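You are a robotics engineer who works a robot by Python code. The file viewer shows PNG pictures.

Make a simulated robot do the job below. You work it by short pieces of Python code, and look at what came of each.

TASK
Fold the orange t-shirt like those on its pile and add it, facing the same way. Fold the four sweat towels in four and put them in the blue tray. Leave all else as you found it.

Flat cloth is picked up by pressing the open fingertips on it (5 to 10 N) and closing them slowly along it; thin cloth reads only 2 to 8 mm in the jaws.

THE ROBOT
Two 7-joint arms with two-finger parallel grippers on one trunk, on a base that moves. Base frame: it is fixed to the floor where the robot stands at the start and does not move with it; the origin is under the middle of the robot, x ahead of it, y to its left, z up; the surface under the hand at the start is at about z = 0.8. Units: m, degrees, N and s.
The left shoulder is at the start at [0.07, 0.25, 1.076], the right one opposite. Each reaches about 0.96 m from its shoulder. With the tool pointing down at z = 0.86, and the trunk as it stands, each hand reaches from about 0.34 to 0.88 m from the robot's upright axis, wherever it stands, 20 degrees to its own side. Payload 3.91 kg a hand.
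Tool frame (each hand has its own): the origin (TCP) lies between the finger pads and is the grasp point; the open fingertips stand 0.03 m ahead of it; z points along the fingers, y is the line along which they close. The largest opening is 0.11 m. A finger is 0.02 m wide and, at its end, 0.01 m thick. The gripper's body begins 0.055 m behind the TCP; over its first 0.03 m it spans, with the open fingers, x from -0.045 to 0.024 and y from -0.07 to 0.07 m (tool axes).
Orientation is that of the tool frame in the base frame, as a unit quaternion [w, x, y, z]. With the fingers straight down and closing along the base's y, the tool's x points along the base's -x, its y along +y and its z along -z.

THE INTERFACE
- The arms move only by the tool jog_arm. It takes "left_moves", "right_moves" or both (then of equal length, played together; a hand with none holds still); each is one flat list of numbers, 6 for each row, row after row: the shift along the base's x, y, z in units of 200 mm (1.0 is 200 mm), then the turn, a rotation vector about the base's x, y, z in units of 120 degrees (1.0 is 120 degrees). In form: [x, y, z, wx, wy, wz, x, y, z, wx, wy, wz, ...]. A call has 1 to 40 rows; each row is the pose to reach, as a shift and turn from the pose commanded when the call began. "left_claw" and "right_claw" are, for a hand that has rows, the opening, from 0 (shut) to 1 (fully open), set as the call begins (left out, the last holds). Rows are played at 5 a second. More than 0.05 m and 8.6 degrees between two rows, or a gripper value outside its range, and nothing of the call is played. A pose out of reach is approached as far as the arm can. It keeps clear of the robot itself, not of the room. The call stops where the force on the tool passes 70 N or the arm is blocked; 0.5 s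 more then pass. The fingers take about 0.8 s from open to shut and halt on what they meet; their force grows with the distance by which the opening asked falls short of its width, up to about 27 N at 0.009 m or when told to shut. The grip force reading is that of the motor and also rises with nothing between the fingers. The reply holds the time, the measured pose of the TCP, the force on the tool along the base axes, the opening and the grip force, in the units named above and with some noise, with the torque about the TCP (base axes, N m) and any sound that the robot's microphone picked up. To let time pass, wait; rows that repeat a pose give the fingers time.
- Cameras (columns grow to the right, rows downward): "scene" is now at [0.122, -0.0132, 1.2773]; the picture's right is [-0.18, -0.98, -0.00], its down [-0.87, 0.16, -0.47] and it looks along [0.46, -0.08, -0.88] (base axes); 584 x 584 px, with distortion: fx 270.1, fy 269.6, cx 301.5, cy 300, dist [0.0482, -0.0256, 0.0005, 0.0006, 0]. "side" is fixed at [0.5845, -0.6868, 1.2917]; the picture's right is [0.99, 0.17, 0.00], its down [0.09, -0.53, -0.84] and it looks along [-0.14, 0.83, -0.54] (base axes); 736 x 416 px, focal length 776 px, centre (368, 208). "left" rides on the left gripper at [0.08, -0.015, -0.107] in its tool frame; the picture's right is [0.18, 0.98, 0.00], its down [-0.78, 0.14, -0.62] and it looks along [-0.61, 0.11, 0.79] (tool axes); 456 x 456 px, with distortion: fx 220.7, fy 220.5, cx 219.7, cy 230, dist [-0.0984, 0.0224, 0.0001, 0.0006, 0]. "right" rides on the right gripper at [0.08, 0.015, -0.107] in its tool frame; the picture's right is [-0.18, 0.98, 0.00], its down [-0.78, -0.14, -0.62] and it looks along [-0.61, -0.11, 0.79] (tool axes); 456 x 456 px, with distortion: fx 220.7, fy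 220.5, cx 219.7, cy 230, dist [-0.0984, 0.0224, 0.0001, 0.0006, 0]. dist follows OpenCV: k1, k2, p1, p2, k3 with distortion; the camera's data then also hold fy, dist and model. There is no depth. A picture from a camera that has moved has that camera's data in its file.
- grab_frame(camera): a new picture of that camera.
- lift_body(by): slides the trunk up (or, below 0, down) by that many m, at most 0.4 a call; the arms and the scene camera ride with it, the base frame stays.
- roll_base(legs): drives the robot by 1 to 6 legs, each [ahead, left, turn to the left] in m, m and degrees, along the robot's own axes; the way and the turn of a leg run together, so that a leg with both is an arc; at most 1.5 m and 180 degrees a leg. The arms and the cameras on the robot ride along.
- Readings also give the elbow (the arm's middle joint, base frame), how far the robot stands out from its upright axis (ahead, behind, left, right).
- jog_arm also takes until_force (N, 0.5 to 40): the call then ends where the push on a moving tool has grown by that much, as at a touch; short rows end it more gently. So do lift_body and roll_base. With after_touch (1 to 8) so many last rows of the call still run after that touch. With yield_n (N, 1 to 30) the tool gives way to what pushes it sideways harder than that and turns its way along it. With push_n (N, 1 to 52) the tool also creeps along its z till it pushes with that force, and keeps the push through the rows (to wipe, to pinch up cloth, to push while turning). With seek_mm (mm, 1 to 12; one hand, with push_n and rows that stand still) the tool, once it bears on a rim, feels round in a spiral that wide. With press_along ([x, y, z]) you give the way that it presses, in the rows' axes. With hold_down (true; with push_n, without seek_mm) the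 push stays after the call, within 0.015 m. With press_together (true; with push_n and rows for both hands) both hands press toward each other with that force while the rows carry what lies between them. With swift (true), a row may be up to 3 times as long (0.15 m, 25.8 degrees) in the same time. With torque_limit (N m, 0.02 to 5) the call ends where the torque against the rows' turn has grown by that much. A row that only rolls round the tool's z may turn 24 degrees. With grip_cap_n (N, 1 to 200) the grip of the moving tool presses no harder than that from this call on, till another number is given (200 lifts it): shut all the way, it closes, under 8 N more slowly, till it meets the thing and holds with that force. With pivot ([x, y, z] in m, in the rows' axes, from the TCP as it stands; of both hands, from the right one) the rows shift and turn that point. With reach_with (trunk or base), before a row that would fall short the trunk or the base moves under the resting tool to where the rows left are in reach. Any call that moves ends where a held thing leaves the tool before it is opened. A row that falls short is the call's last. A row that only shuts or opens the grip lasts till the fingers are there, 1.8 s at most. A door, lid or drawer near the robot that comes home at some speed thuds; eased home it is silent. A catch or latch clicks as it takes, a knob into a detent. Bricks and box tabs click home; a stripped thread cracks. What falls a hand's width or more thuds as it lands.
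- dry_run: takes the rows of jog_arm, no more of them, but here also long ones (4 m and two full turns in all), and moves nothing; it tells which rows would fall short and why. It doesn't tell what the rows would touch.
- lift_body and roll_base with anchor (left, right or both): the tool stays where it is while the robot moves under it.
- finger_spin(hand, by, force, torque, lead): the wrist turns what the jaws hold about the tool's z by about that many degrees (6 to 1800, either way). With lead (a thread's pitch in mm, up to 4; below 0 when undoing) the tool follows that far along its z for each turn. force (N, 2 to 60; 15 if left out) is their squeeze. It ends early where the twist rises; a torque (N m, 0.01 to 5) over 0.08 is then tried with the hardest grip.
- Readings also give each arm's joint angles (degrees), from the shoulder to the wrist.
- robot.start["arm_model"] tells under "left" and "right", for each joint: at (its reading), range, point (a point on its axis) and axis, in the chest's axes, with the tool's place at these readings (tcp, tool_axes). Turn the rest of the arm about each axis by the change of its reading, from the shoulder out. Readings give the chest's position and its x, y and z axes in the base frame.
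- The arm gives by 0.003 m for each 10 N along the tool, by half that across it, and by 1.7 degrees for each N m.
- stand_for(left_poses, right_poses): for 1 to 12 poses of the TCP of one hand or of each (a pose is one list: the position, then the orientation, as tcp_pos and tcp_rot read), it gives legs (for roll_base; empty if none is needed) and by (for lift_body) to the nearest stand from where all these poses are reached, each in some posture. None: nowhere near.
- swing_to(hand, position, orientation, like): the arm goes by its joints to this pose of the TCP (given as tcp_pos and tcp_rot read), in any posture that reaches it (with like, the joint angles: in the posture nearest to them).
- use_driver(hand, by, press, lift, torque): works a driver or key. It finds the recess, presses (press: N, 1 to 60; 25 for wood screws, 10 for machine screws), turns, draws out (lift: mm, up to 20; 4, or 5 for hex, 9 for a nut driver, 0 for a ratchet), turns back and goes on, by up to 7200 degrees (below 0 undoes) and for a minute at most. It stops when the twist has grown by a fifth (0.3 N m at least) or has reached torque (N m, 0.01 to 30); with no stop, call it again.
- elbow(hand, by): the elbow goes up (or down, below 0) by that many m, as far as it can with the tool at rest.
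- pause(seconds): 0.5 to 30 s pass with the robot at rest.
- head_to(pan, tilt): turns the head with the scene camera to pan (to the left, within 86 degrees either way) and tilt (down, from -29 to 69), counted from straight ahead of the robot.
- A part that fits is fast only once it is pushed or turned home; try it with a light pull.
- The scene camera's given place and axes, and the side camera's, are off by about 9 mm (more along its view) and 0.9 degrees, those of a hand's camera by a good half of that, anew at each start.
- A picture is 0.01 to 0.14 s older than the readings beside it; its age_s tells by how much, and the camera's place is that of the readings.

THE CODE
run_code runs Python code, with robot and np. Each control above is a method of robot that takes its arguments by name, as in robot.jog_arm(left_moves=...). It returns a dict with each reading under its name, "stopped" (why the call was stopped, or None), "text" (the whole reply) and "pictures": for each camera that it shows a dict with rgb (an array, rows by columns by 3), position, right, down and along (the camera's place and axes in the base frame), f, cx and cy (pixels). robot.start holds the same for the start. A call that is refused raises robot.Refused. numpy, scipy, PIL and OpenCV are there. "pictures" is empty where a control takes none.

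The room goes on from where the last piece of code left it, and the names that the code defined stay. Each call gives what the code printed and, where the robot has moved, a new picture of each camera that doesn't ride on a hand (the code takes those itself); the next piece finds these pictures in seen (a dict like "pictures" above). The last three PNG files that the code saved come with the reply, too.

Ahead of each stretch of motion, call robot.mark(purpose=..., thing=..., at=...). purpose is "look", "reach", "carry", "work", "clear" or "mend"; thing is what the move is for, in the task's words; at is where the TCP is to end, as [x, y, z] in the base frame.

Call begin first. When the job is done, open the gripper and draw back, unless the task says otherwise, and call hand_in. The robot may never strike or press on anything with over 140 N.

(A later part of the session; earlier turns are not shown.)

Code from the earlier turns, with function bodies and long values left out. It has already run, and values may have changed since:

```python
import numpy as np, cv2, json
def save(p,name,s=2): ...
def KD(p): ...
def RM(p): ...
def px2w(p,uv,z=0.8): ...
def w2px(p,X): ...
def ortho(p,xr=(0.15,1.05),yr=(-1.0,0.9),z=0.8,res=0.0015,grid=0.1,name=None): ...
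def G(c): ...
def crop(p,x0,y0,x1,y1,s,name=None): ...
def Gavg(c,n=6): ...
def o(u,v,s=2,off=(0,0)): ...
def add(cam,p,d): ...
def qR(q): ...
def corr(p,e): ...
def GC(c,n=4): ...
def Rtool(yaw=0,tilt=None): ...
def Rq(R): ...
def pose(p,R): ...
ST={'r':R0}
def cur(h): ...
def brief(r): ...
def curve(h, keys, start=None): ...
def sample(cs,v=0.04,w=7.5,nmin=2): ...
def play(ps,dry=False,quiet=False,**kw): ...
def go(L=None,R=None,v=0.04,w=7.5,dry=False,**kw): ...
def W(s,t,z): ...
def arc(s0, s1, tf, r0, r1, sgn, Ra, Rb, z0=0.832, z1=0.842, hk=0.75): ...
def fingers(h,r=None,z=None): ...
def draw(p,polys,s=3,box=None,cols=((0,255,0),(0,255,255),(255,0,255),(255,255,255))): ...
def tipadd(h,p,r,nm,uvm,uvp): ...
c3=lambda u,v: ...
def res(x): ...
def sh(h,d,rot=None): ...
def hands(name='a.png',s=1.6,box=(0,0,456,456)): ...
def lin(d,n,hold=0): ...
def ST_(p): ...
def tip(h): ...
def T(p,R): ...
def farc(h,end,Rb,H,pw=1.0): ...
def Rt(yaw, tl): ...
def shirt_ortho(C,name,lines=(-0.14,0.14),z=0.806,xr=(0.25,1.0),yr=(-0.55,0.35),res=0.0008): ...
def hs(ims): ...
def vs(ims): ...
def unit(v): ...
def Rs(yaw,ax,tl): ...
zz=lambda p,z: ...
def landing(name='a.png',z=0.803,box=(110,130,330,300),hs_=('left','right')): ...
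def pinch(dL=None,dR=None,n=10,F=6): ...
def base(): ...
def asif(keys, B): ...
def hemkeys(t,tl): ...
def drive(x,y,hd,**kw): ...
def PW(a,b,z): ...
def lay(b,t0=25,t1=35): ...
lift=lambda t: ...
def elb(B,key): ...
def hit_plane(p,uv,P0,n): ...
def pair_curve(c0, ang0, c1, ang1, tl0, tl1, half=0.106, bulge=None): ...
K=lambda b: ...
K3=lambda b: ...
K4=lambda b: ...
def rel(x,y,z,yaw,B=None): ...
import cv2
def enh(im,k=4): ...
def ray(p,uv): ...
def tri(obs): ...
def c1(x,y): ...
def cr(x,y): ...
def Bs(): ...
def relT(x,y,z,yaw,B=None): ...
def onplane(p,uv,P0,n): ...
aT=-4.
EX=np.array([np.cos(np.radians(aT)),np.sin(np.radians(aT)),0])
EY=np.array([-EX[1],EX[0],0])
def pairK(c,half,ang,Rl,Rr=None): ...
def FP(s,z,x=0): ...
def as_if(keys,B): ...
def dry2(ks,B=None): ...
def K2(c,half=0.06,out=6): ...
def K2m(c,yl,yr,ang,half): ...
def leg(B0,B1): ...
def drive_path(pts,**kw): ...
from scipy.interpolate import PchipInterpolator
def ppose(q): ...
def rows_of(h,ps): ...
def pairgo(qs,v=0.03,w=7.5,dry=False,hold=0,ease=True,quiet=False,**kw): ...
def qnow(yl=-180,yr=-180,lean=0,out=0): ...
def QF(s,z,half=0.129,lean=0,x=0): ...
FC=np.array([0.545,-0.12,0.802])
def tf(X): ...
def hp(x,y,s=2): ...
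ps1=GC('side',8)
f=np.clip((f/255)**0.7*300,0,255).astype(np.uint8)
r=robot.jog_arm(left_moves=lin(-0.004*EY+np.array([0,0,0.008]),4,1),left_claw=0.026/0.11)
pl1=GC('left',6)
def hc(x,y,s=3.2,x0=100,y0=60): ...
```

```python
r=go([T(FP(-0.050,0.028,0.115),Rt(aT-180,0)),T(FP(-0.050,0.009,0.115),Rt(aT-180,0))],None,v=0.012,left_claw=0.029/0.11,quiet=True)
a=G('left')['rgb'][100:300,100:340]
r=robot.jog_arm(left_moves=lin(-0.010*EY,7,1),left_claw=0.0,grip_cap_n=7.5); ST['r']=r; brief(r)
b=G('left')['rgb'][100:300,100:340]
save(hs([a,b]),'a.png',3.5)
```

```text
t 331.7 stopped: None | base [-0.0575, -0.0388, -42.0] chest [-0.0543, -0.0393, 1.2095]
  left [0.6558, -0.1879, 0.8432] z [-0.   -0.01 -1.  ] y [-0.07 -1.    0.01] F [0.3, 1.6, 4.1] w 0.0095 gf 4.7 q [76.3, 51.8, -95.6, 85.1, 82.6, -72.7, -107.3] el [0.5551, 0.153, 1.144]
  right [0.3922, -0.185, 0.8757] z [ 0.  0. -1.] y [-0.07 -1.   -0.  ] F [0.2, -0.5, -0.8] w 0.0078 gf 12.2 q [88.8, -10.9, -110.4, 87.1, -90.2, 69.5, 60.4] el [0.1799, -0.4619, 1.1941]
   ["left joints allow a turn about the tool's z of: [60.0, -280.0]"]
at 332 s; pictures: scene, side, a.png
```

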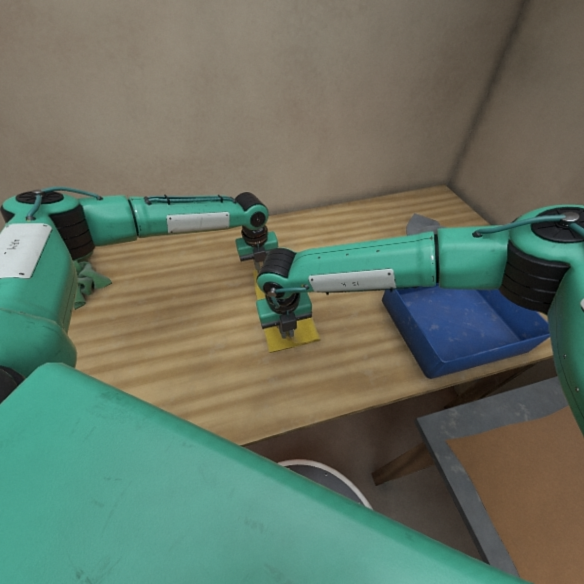

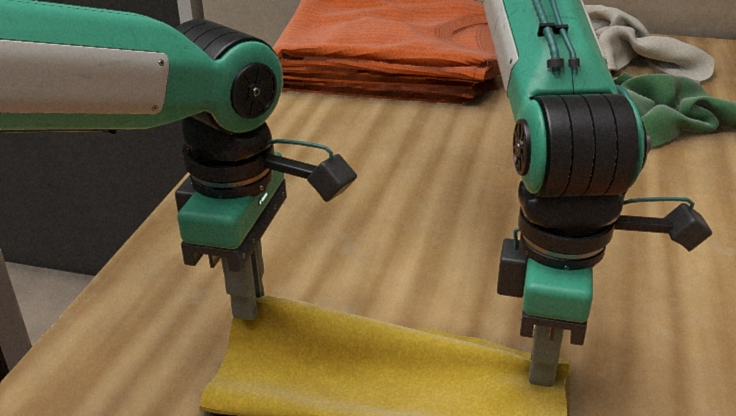

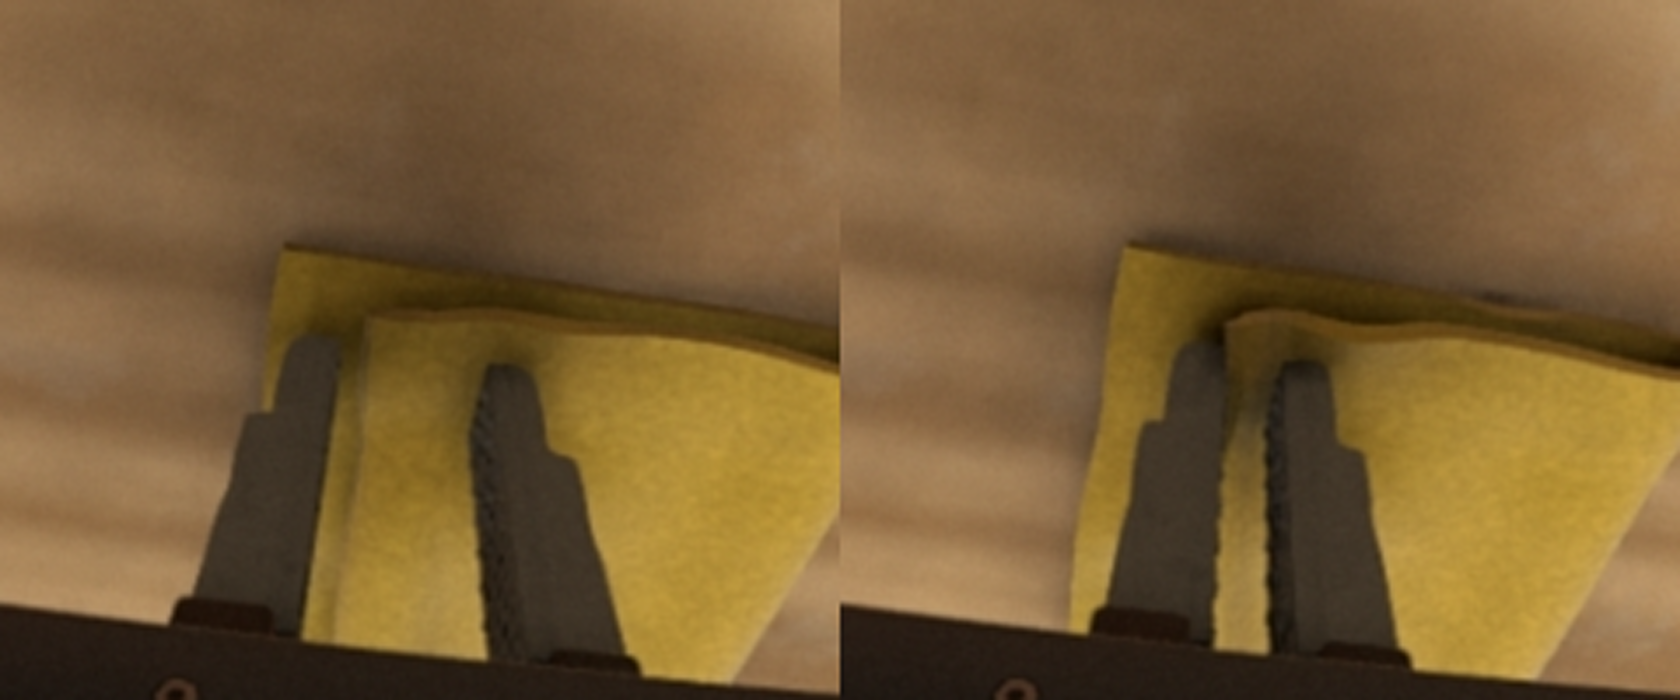

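```python
r=robot.jog_arm(left_moves=lin([0,0,0],2),left_claw=0.0,grip_cap_n=200); ST['r']=r; brief(r)
a=G('left')['rgb'][100:300,100:340]
r=go([T(FP(-0.075,0.044,0.114),Rt(aT-180,0))],None,v=0.01)
b=G('left')['rgb'][100:300,100:340]
save(hs([a,b]),'a.png',3.5)
```

```text
t 332.5 stopped: None | base [-0.0575, -0.0388, -42.0] chest [-0.0547, -0.0395, 1.2095]
  left [0.6553, -0.1893, 0.845] z [ 0.   -0.01 -1.  ] y [-0.08 -1.    0.01] F [1.3, -0.5, 7.5] w 0.0057 gf 18.9 q [76.3, 51.8, -95.5, 85.3, 82.5, -72.6, -107.2] el [0.5549, 0.153, 1.1449]
  right [0.392, -0.1849, 0.8758] z [ 0.  0. -1.] y [-0.07 -1.   -0.  ] F [0.1, -0.5, -0.7] w 0.0078 gf 13.0 q [88.8, -10.9, -110.4, 87.1, -90.2, 69.5, 60.4] el [0.1799, -0.4619, 1.1941]
   ["left joints allow a turn about the tool's z of: [60.0, -280.0]"]
t 334.1 stopped: None | base [-0.0575, -0.0388, -42.0] chest [-0.0537, -0.0398, 1.209]
  left [0.6533, -0.2013, 0.8723] z [ 0.  0. -1.] y [-0.07 -1.   -0.  ] F [0.4, -0.1, -0.8] w 0.0048 gf 16.5 q [79.6, 50.9, -96.0, 85.9, 84.1, -75.6, -105.7] el [0.5581, 0.1449, 1.1579]
  right [0.3924, -0.1848, 0.8759] z [ 0.  0. -1.] y [-0.07 -1.   -0.  ] F [0.2, -0.4, -0.8] w 0.0078 gf 12.3 q [88.9, -10.9, -110.3, 87.1, -90.2, 69.6, 60.5] el [0.1799, -0.4619, 1.1941]
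   ["left joints allow a turn about the tool's z of: [60.0, -280.0]"]
at 334 s; pictures: scene, side, a.png
```

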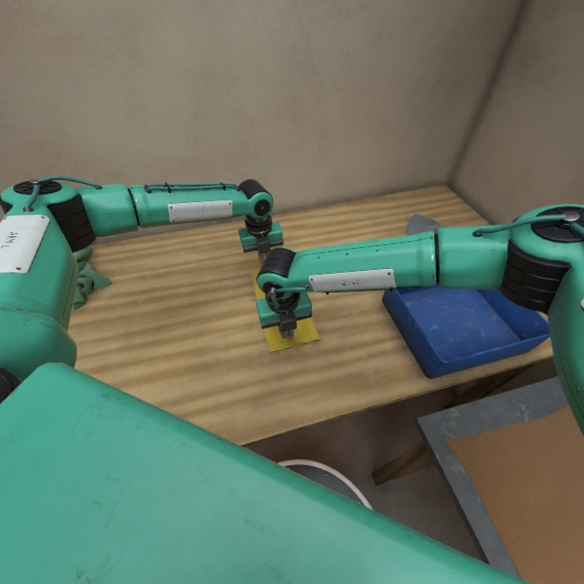

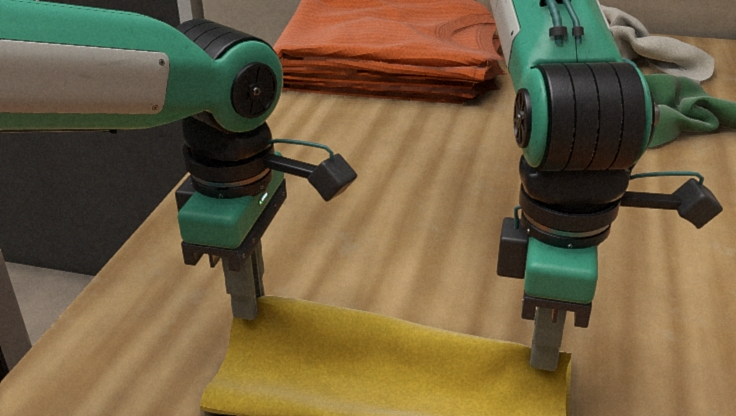

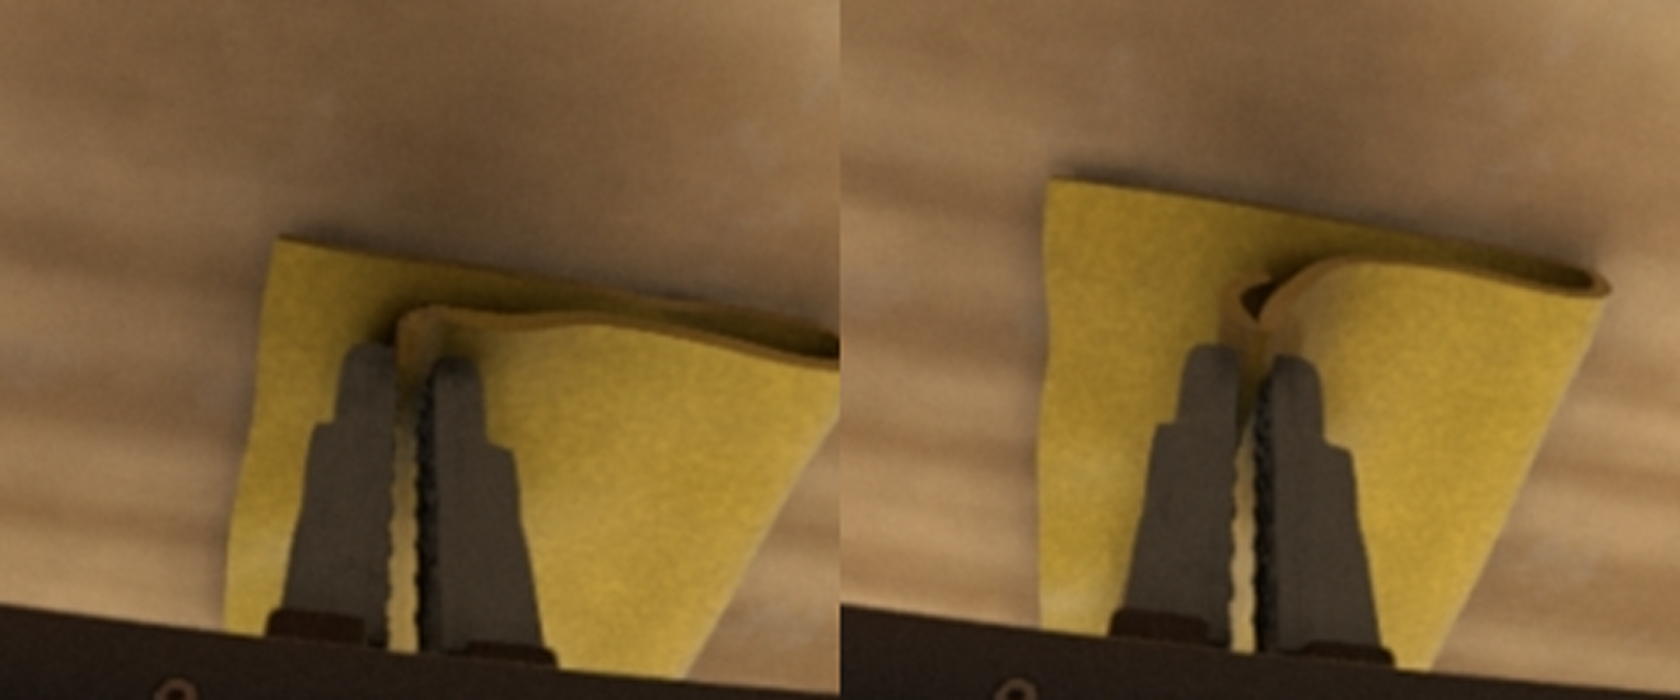

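```python
robot.mark(purpose="work", thing="yellow sweat towel, first fold", at=list(FP(-0.13,0.04)))
q=qnow(); q[3]=aT
h=0.131
qs=[q,QF(-0.12,0.11,h,x=-0.015),QF(-0.17,0.20,h,x=-0.012),QF(-0.215,0.29,h,x=-0.01)]
if pairgo(qs,v=0.025,dry=True):
    r=pairgo(qs,v=0.025,hold=2)
    ps1=GC('side',4); p1=GC('scene',4)
    crop(p1,180,150,450,400,4,'a.png')
```

```text
DRY 13 every row is in reach
t 337.3 stopped: None | base [-0.0575, -0.0388, -42.0] chest [-0.0537, -0.0403, 1.209]
  left [0.6512, -0.3437, 1.1218] z [-0.01  0.   -1.  ] y [-0.07 -1.   -0.  ] F [0.2, -0.2, -1.1] w 0.0048 gf 16.6 q [98.8, 31.7, -89.5, 66.6, 95.0, -97.8, -106.8] el [0.55, 0.0099, 1.2621]
  right [0.3898, -0.3243, 1.1223] z [-0. -0. -1.] y [-0.06 -1.    0.  ] F [-0.1, -0.7, -0.4] w 0.0076 gf 12.4 q [107.1, 6.7, -94.8, 90.4, -73.2, 87.5, 44.2] el [0.0929, -0.5479, 1.325]
   ["left joints allow a turn about the tool's z of: [60.0, -280.0]", "right joints allow a turn about the tool's z of: [160.0, -210.0]"]
at 337 s; pictures: scene, side, a.png
```

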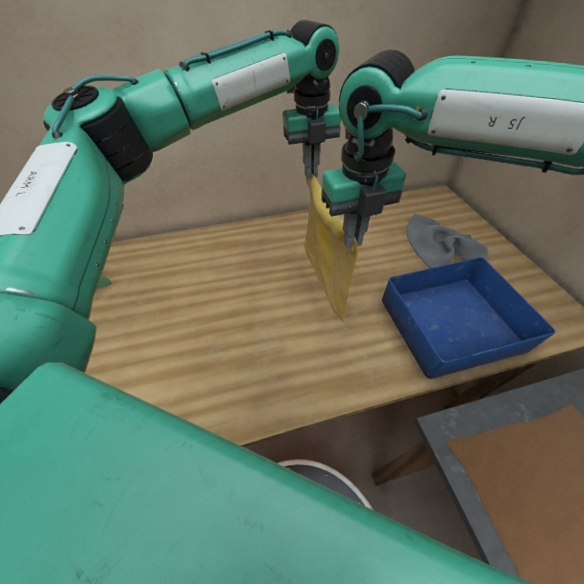

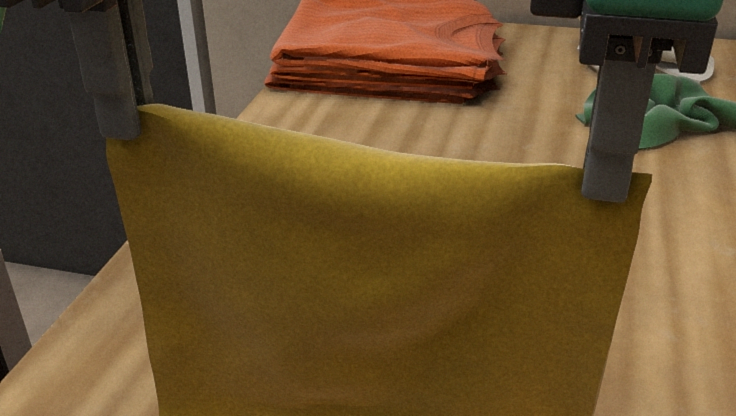

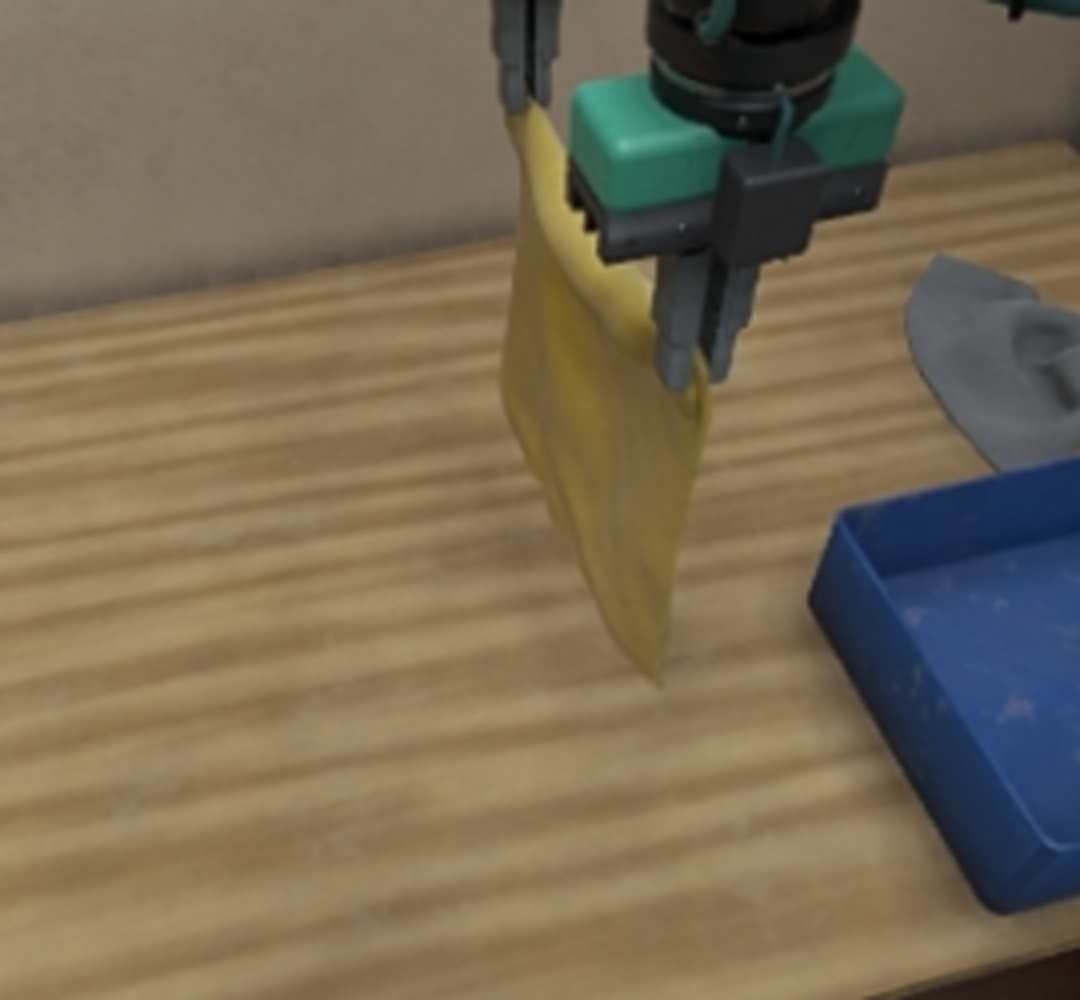

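```python
qs=[ST['q'],QF(-0.175,0.25,h,x=-0.01),QF(-0.10,0.185,h,x=-0.01),QF(-0.03,0.12,h,x=-0.01),QF(-0.002,0.085,h,x=-0.01),QF(-0.03,0.072,h,x=-0.01),QF(-0.085,0.05,h,x=-0.01)]
if pairgo(qs,v=0.02,dry=True):
    r=pairgo(qs,v=0.02,hold=1)
    p1=GC('scene',4); ps1=GC('side',4); pl1=GC('left',4); pr1=GC('right',4)
    save(hs([pl1['rgb'],pr1['rgb']]),'b.png',2)
```

```text
DRY 22 every row is in reach
t 345.1 stopped: None | base [-0.0575, -0.0388, -42.0] chest [-0.0537, -0.0397, 1.2095]
  left [0.6593, -0.2125, 0.8818] z [ 0.01  0.   -1.  ] y [-0.06 -1.   -0.  ] F [0.0, 0.3, -0.5] w 0.0048 gf 16.8 q [80.1, 49.5, -95.2, 84.1, 84.4, -76.7, -106.1] el [0.559, 0.1338, 1.1601]
  right [0.3979, -0.1951, 0.8816] z [ 0.01  0.   -1.  ] y [-0.07 -1.   -0.  ] F [0.5, -0.5, -0.4] w 0.0076 gf 12.2 q [90.4, -10.5, -111.1, 86.7, -88.6, 68.7, 59.1] el [0.178, -0.465, 1.2052]
   ["left joints allow a turn about the tool's z of: [60.0, -280.0]", "right joints allow a turn about the tool's z of: [110.0, -230.0]"]
at 345 s; pictures: scene, side, b.png
```

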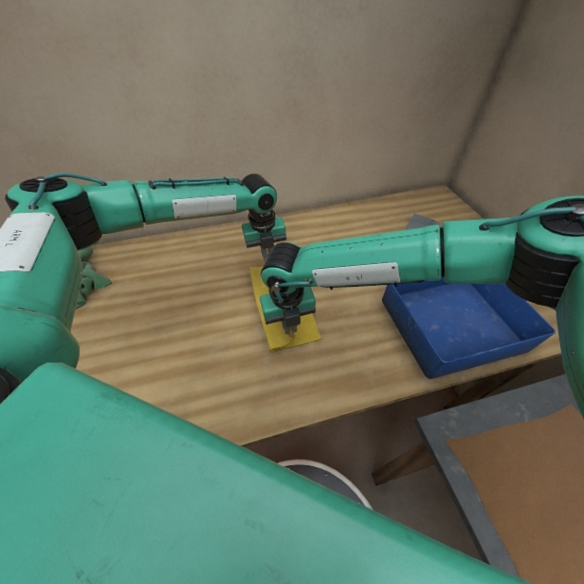

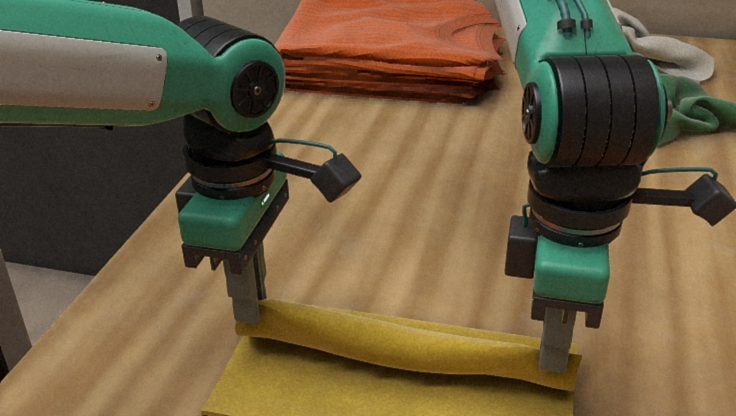

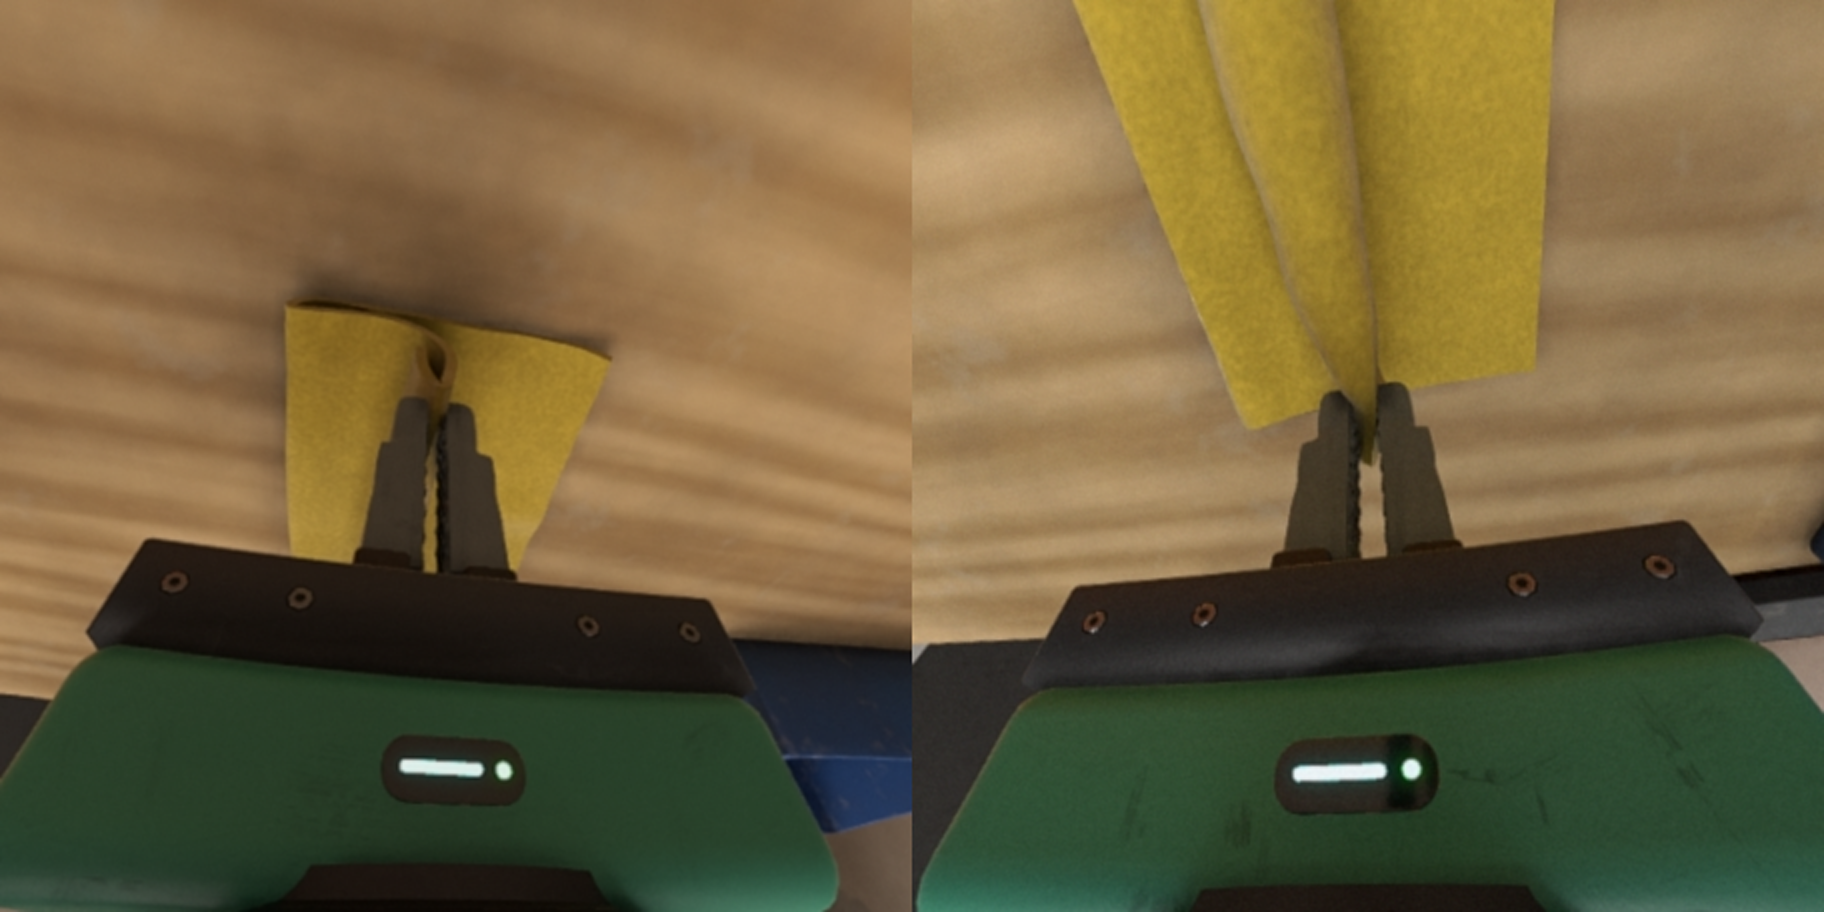

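```python
print('left cam: corner, fold',tf(px2w(pl1,[hp(611,358)],0.805)),tf(px2w(pl1,[hp(286,304)],0.808)))
print('right cam: corner, fold',tf(px2w(pr1,[hp(1535,369),hp(1553,5)],0.805)),tf(px2w(pr1,[hp(1250,428),hp(1076,5)],0.81)))
print(tf(tip('left')),tf(tip('right')))
print('lip',tf(px2w(pr1,[hp(1240,130),hp(1203,5)],0.825)))
crop(pl1,170,130,270,230,9,'a.png'); crop(ps1,190,280,600,416,3.5,'b.png')
```

```text
left cam: corner, fold [[ 0.1383 -0.1627  0.003 ]] [[ 0.138  -0.0197  0.006 ]]
right cam: corner, fold [[-0.1609 -0.1616  0.003 ]
 [-0.0365 -0.1618  0.003 ]] [[-0.1667 -0.0266  0.008 ]
 [-0.0108 -0.0208  0.008 ]]
[[ 0.1207 -0.0842  0.0498]] [[-0.1413 -0.0851  0.0496]]
lip [[-0.0523 -0.0628  0.023 ]
 [-0.0223 -0.0617  0.023 ]]
at 345 s; pictures: a.png, b.png
```

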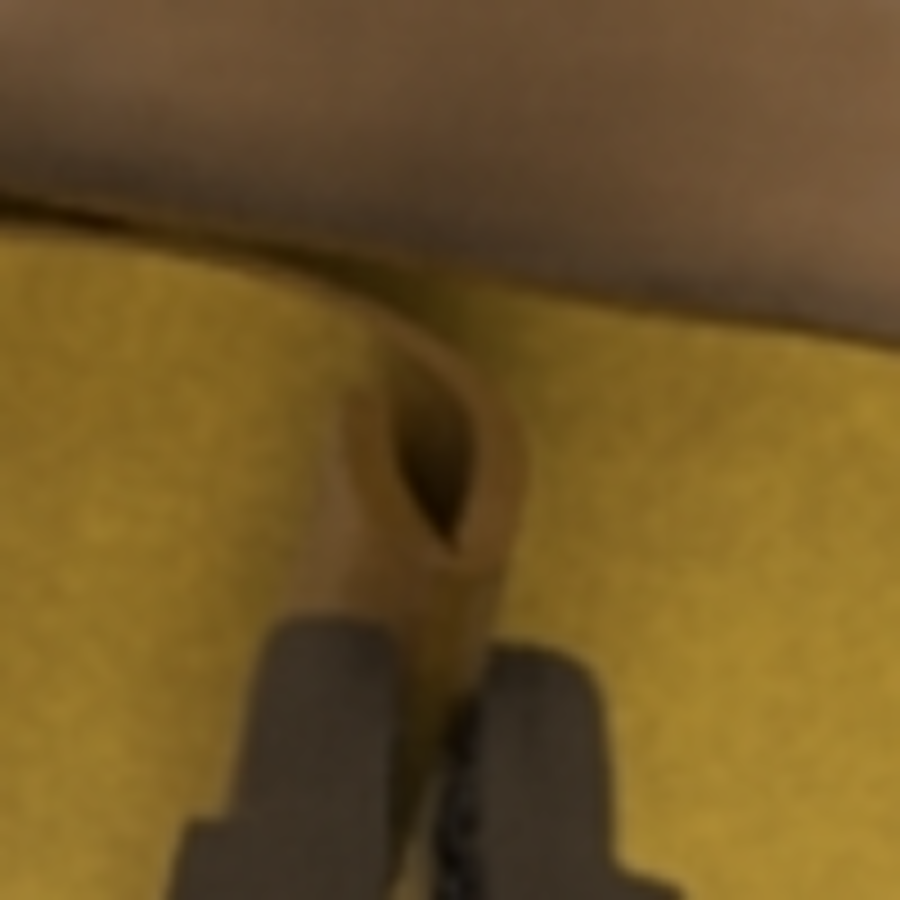

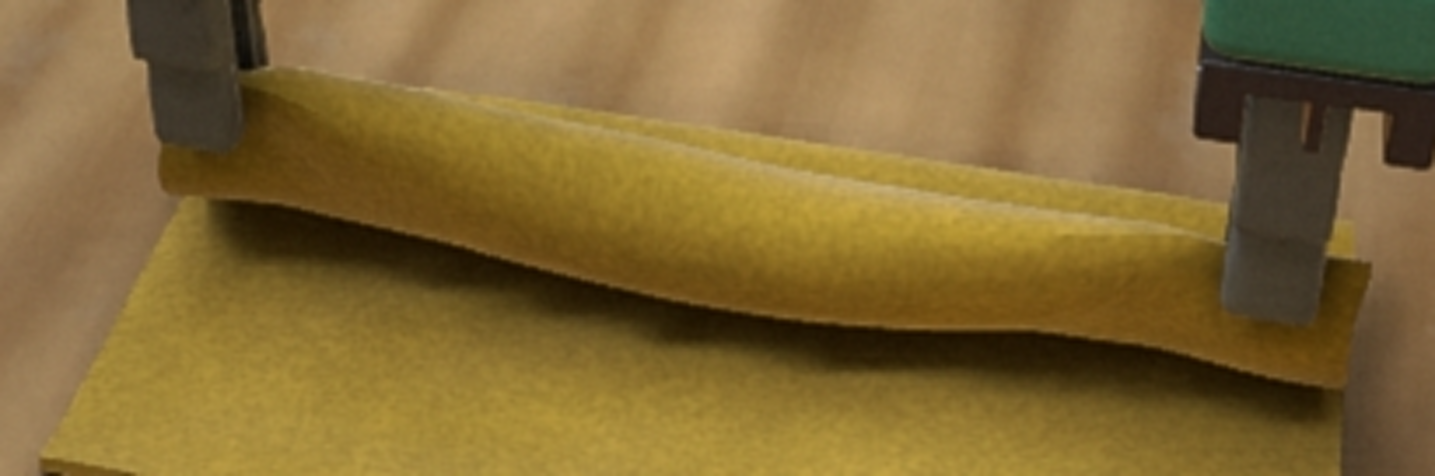

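```python
qs=[ST['q'],QF(-0.100,0.036,h,x=-0.012),QF(-0.114,0.021,h,x=-0.012)]
r=pairgo(qs,v=0.012,quiet=True)
a=hs([G('left')['rgb'][100:300,100:340],G('right')['rgb'][100:300,100:340]])
qs=[ST['q'],QF(-0.122,0.022,h,x=-0.012)]
r=pairgo(qs,v=0.002,left_claw=0.72,right_claw=0.72,hold=1)
b=hs([G('left')['rgb'][100:300,100:340],G('right')['rgb'][100:300,100:340]])
save(vs([a,b]),'a.png',3.2)
```

```text
t 348.5 stopped: None | base [-0.0575, -0.0388, -42.0] chest [-0.054, -0.0398, 1.2084]
  left [0.6547, -0.2499, 0.854] z [-0.01  0.   -1.  ] y [-0.07 -1.    0.  ] F [0.3, 0.0, -0.5] w 0.0792 gf 0.0 q [78.7, 43.6, -96.4, 78.1, 84.9, -74.4, -106.4] el [0.559, 0.095, 1.1462]
  right [0.3937, -0.2315, 0.8538] z [ 0.   -0.01 -1.  ] y [-0.07 -1.    0.01] F [0.2, -0.8, -0.7] w 0.0788 gf 0.1 q [88.7, -7.2, -113.5, 86.6, -90.4, 66.8, 56.3] el [0.166, -0.4848, 1.191]
   ["left joints allow a turn about the tool's z of: [60.0, -280.0]", "right joints allow a turn about the tool's z of: [110.0, -220.0]"]
at 349 s; pictures: scene, side, a.png
```

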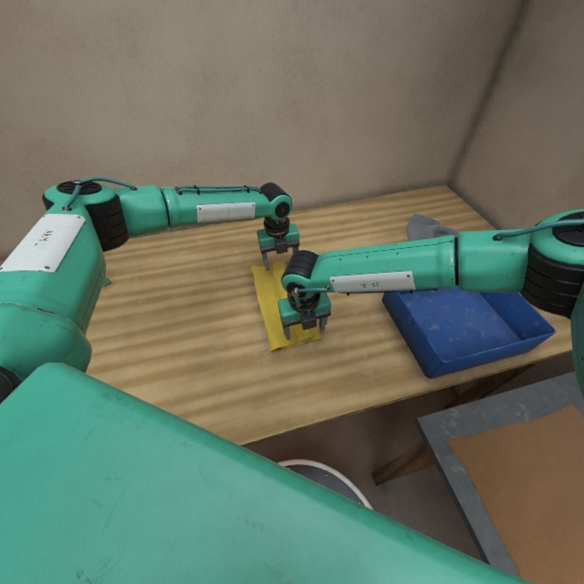

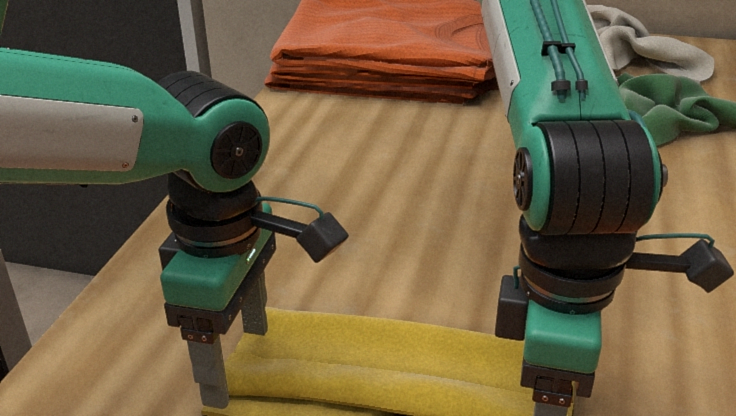

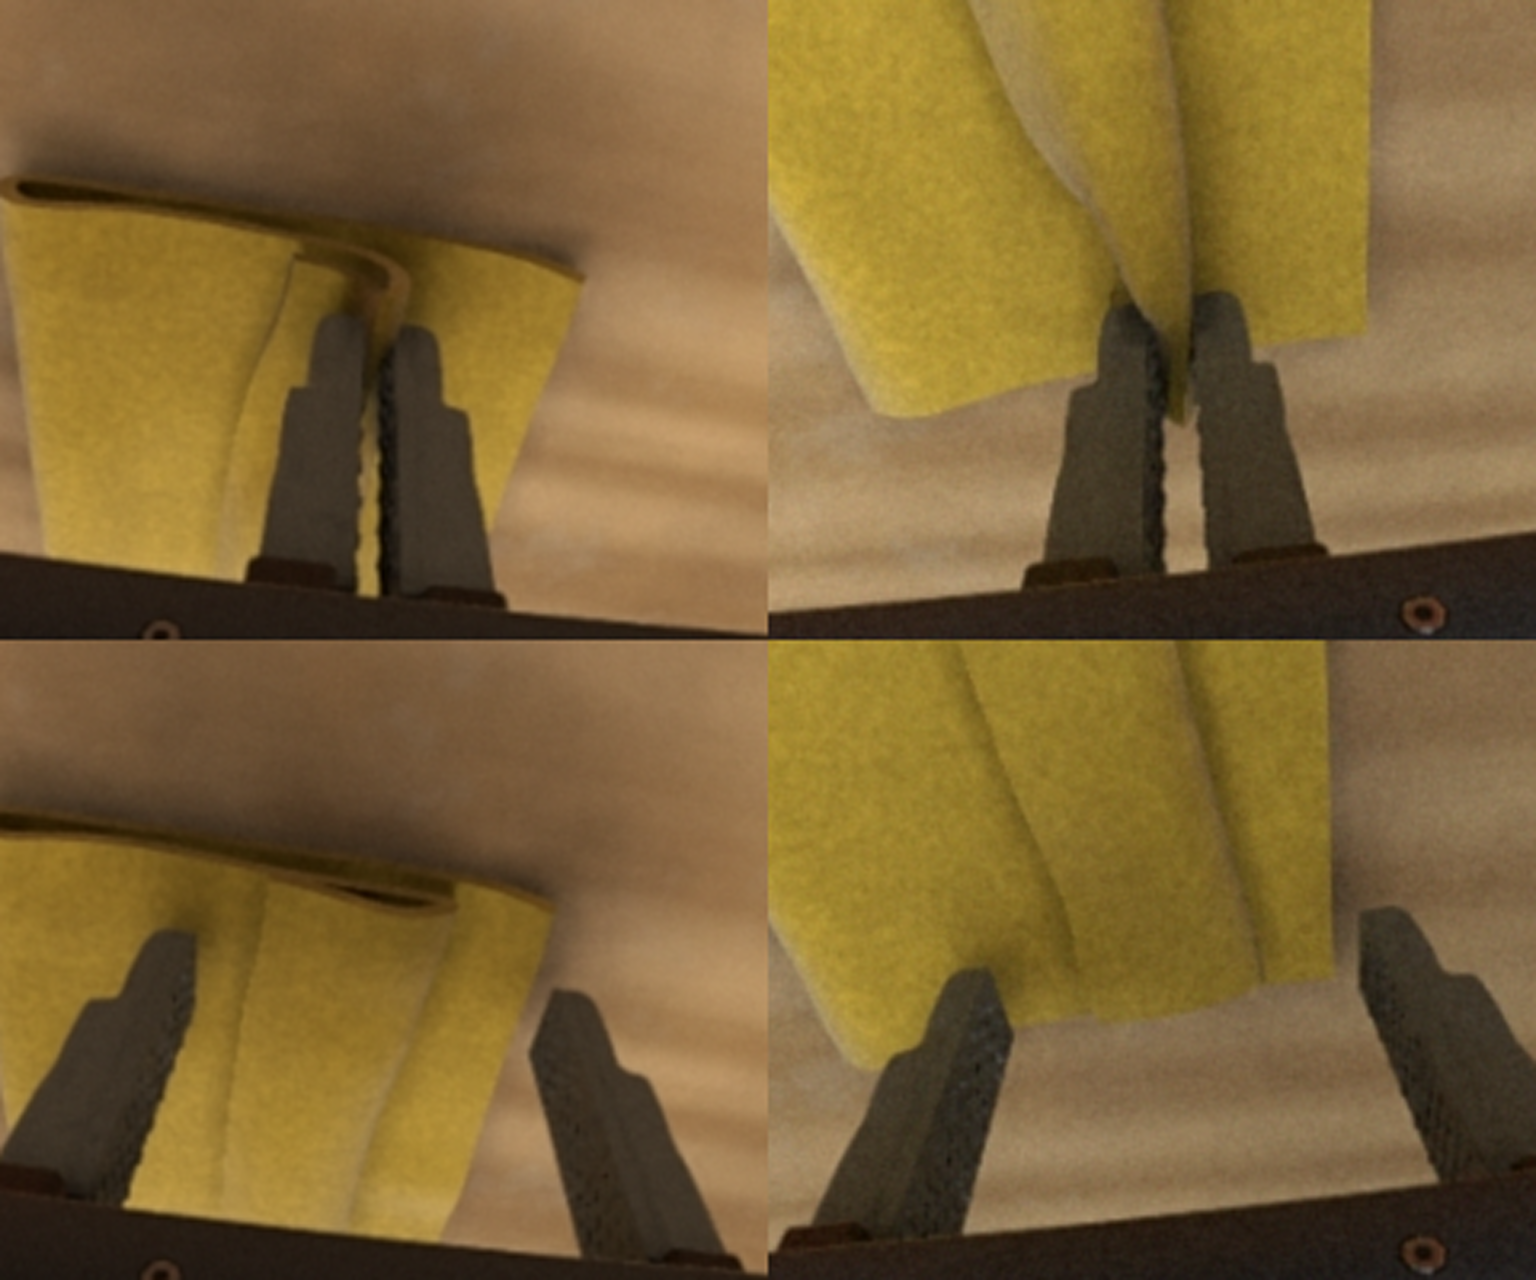

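```python
pl1=GC('left',6); pr1=GC('right',6)
def orthoF(p,xr,sr,z,res=0.0004,grid=0.02):
    xs=np.arange(xr[1],xr[0],-res); ss=np.arange(sr[1],sr[0],-res)
    Xg,Sg=np.meshgrid(xs,ss,indexing='ij')
    P=FC[None,None]+Xg[...,None]*EX+Sg[...,None]*EY; P[...,2]=z
    uv=np.array(w2px(p,P.reshape(-1,3))).reshape(len(xs),len(ss),2).astype(np.float32)
    im=cv2.remap(p['rgb'],uv[...,0],uv[...,1],cv2.INTER_CUBIC)
    im=np.clip((im/255.)**0.8*275,0,255).astype(np.uint8)
    for x in np.arange(np.ceil(xr[0]/grid)*grid,xr[1],grid):
        i=int((xr[1]-x)/res); im[max(i,0):i+1,::3]=255; cv2.putText(im,'%.2f'%x,(0,i-2),0,0.38,(0,0,255),1)
    for s in np.arange(np.ceil(sr[0]/grid)*grid,sr[1],grid):
        j=int((sr[1]-s)/res); im[::3,max(j,0):j+1]=255; cv2.putText(im,'%.2f'%s,(j+1,10),0,0.38,(0,0,255),1)
    return im
save(hs([orthoF(pl1,(-0.18,0.16),(-0.2,0.0),0.813),orthoF(pr1,(-0.18,0.16),(-0.2,0.0),0.813)]),'a.png',1.4)
```

```text
at 349 s; pictures: a.png
```

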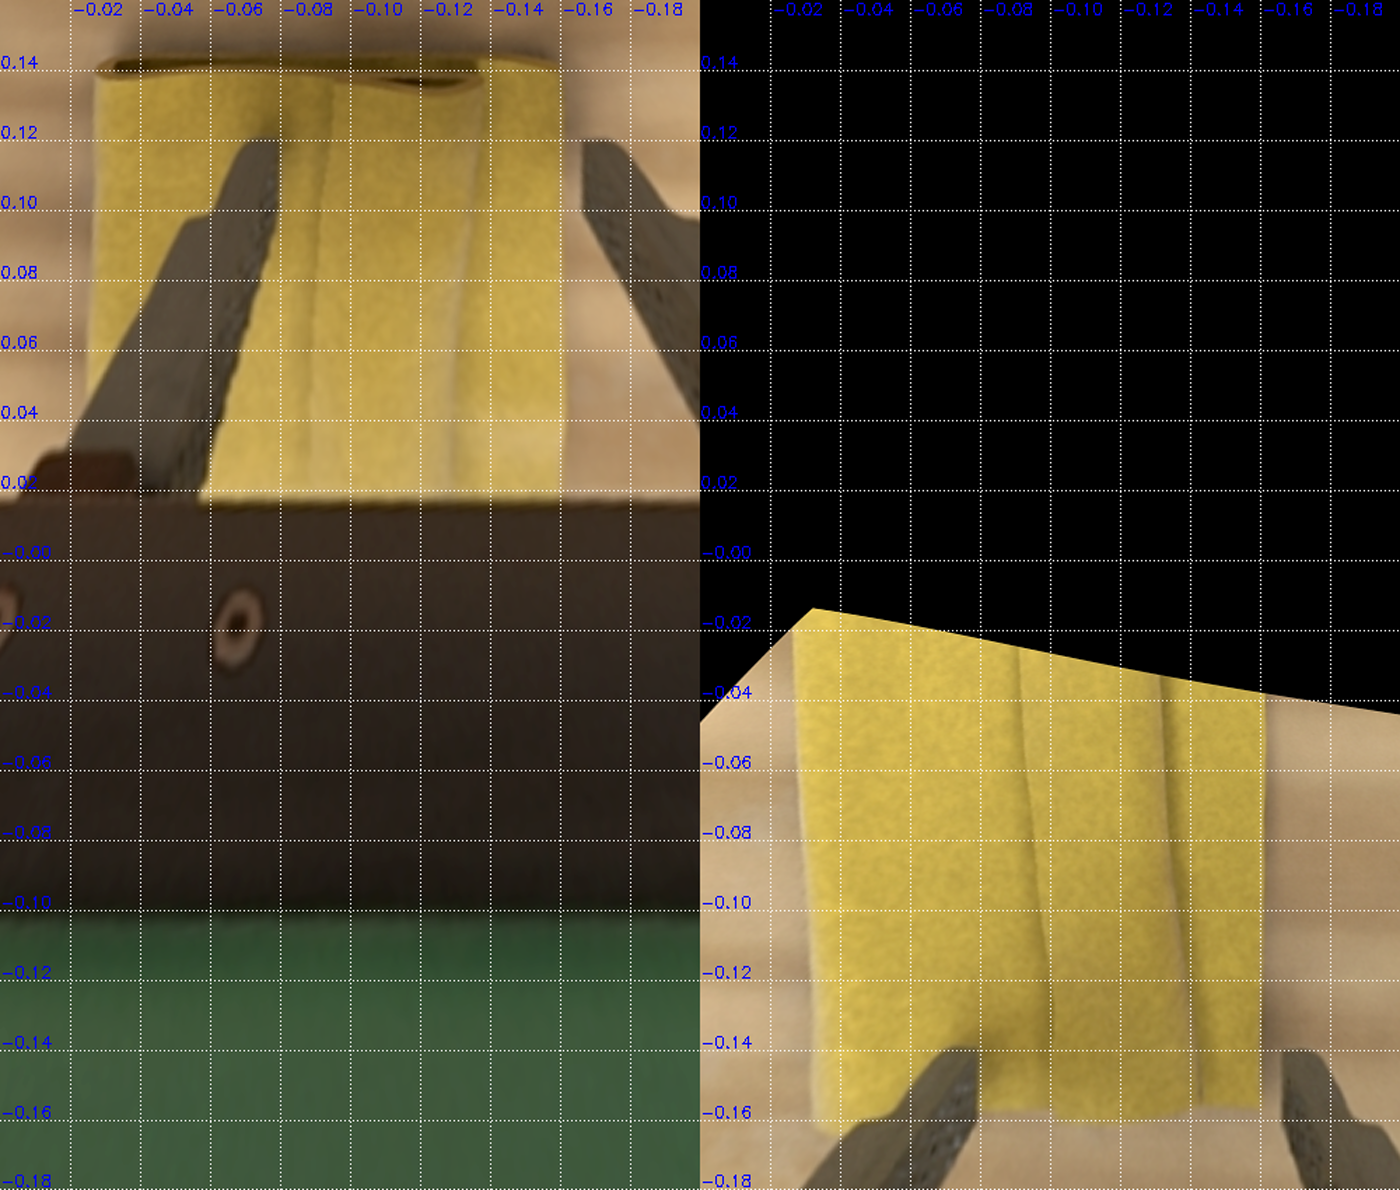

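```python
robot.mark(purpose="work", thing="yellow sweat towel, smooth the edge", at=list(FP(-0.21,0.04)))
qs=[ST['q'],QF(-0.116,0.021,0.096,x=-0.011),QF(-0.116,0.0092,0.094,x=-0.011),QF(-0.13,0.009,0.094,x=-0.011),QF(-0.165,0.0092,0.094,x=-0.011)]
r=pairgo(qs,v=0.008,quiet=True)
a=hs([G('left')['rgb'][100:300,100:340],G('right')['rgb'][100:300,100:340]])
save(a,'a.png',3.2); brief(r)
```

```text
t 351.8 stopped: None | base [-0.0575, -0.0388, -42.0] chest [-0.054, -0.0397, 1.2085]
  left [0.6163, -0.2905, 0.8407] z [ 0.    0.01 -1.  ] y [-0.06 -1.   -0.01] F [0.0, 0.6, 0.0] w 0.0792 gf 0.2 q [77.1, 38.5, -95.9, 78.6, 82.2, -74.7, -99.8] el [0.5549, 0.061, 1.133]
  right [0.4293, -0.2777, 0.8412] z [ 0.  0. -1.] y [-0.07 -1.   -0.  ] F [0.1, -0.8, -0.3] w 0.0788 gf 0.2 q [86.5, -5.9, -113.1, 78.1, -88.8, 66.7, 46.5] el [0.1612, -0.492, 1.176]
   ["left joints allow a turn about the tool's z of: [70.0, -270.0]", "right joints allow a turn about the tool's z of: [130.0, -210.0]"]
at 352 s; pictures: scene, side, a.png
```

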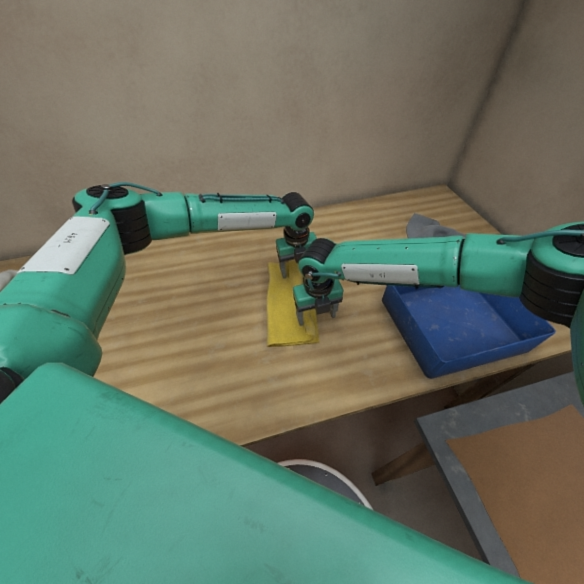

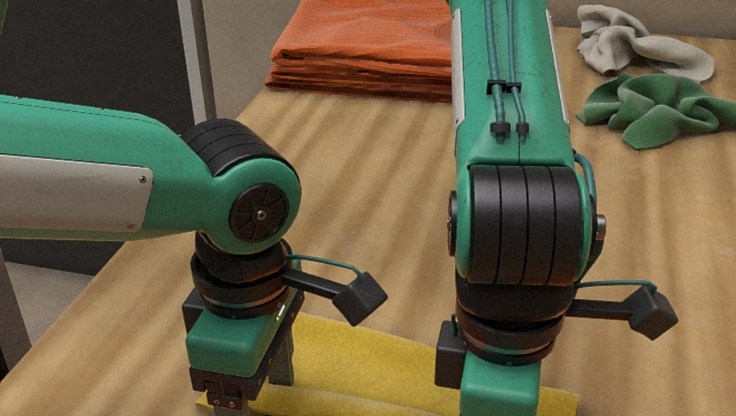

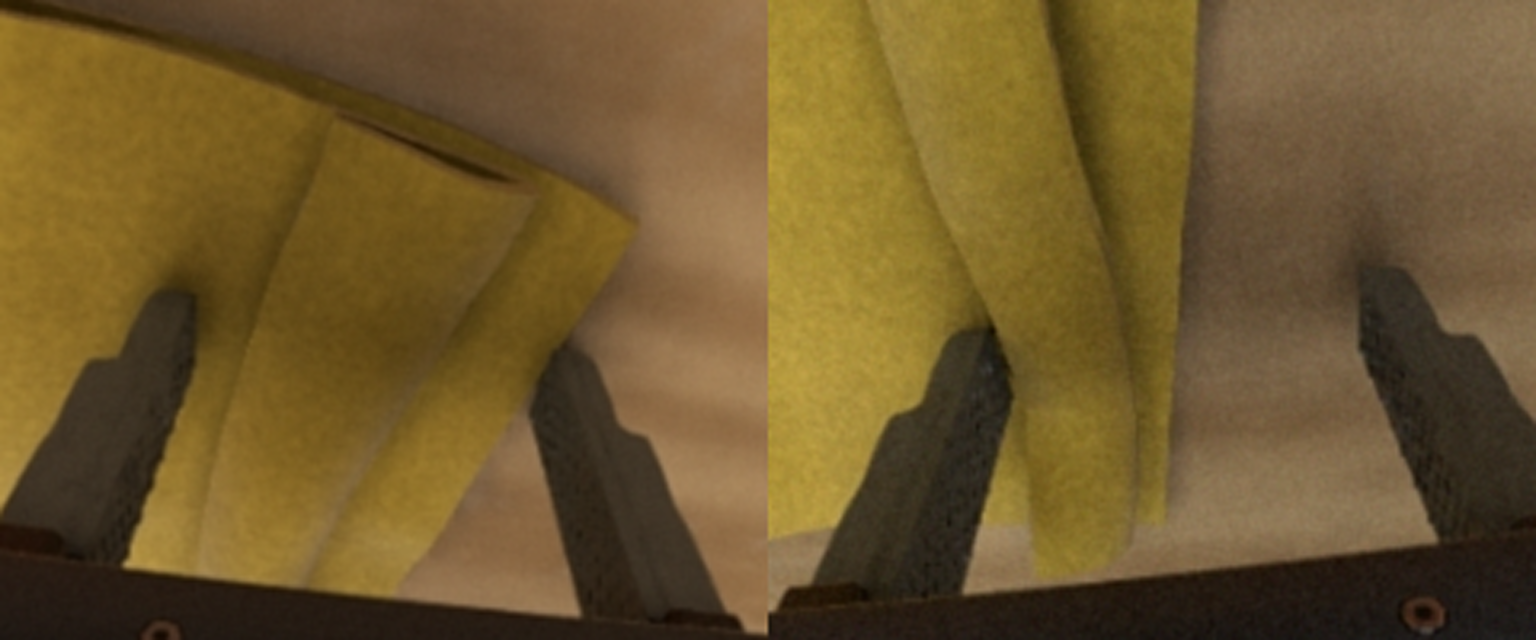

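```python
Ry=Rt(aT-180,0)
L=[(FP(-0.166,0.0112,0.083)),FP(-0.19,0.0112,0.080),FP(-0.215,0.0112,0.077)]
Rk=[(FP(-0.166,0.0093,-0.105)),FP(-0.18,0.0093,-0.106),FP(-0.193,0.0095,-0.108)]
def rowsP(h,pts,n,R=None):
    P=np.array([tip(h)]+list(pts)); t=np.linspace(0,1,len(P)); R=cur(h)[1] if R is None else R
    f=PchipInterpolator(t,P); return rows_of(h,[T(f(x),R) for x in np.linspace(0,1,n+1)[1:]])
r=robot.jog_arm(left_moves=rowsP('left',L,9,Ry),right_moves=rowsP('right',Rk,9,Ry)); ST['r']=r; brief(r)
save(hs([G('left')['rgb'][40:300,100:340],G('right')['rgb'][40:300,100:340]]),'a.png',3.2)
```

```text
t 354.1 stopped: None | base [-0.0575, -0.0388, -42.0] chest [-0.054, -0.0399, 1.2086]
  left [0.6069, -0.3406, 0.8436] z [-0. -0. -1.] y [-0.07 -1.    0.  ] F [0.2, 0.1, -0.4] w 0.0792 gf 0.1 q [77.6, 31.8, -95.6, 72.1, 83.4, -75.1, -100.3] el [0.5471, 0.0139, 1.131]
  right [0.4232, -0.3048, 0.8416] z [-0. -0. -1.] y [-0.06 -1.    0.  ] F [0.4, -0.4, -0.1] w 0.0788 gf 0.0 q [87.0, -3.1, -113.5, 79.2, -88.9, 66.6, 44.3] el [0.1491, -0.508, 1.1792]
   ["left joints allow a turn about the tool's z of: [70.0, -270.0]", "right joints allow a turn about the tool's z of: [130.0, -210.0]"]
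at 354 s; pictures: scene, side, a.png
```

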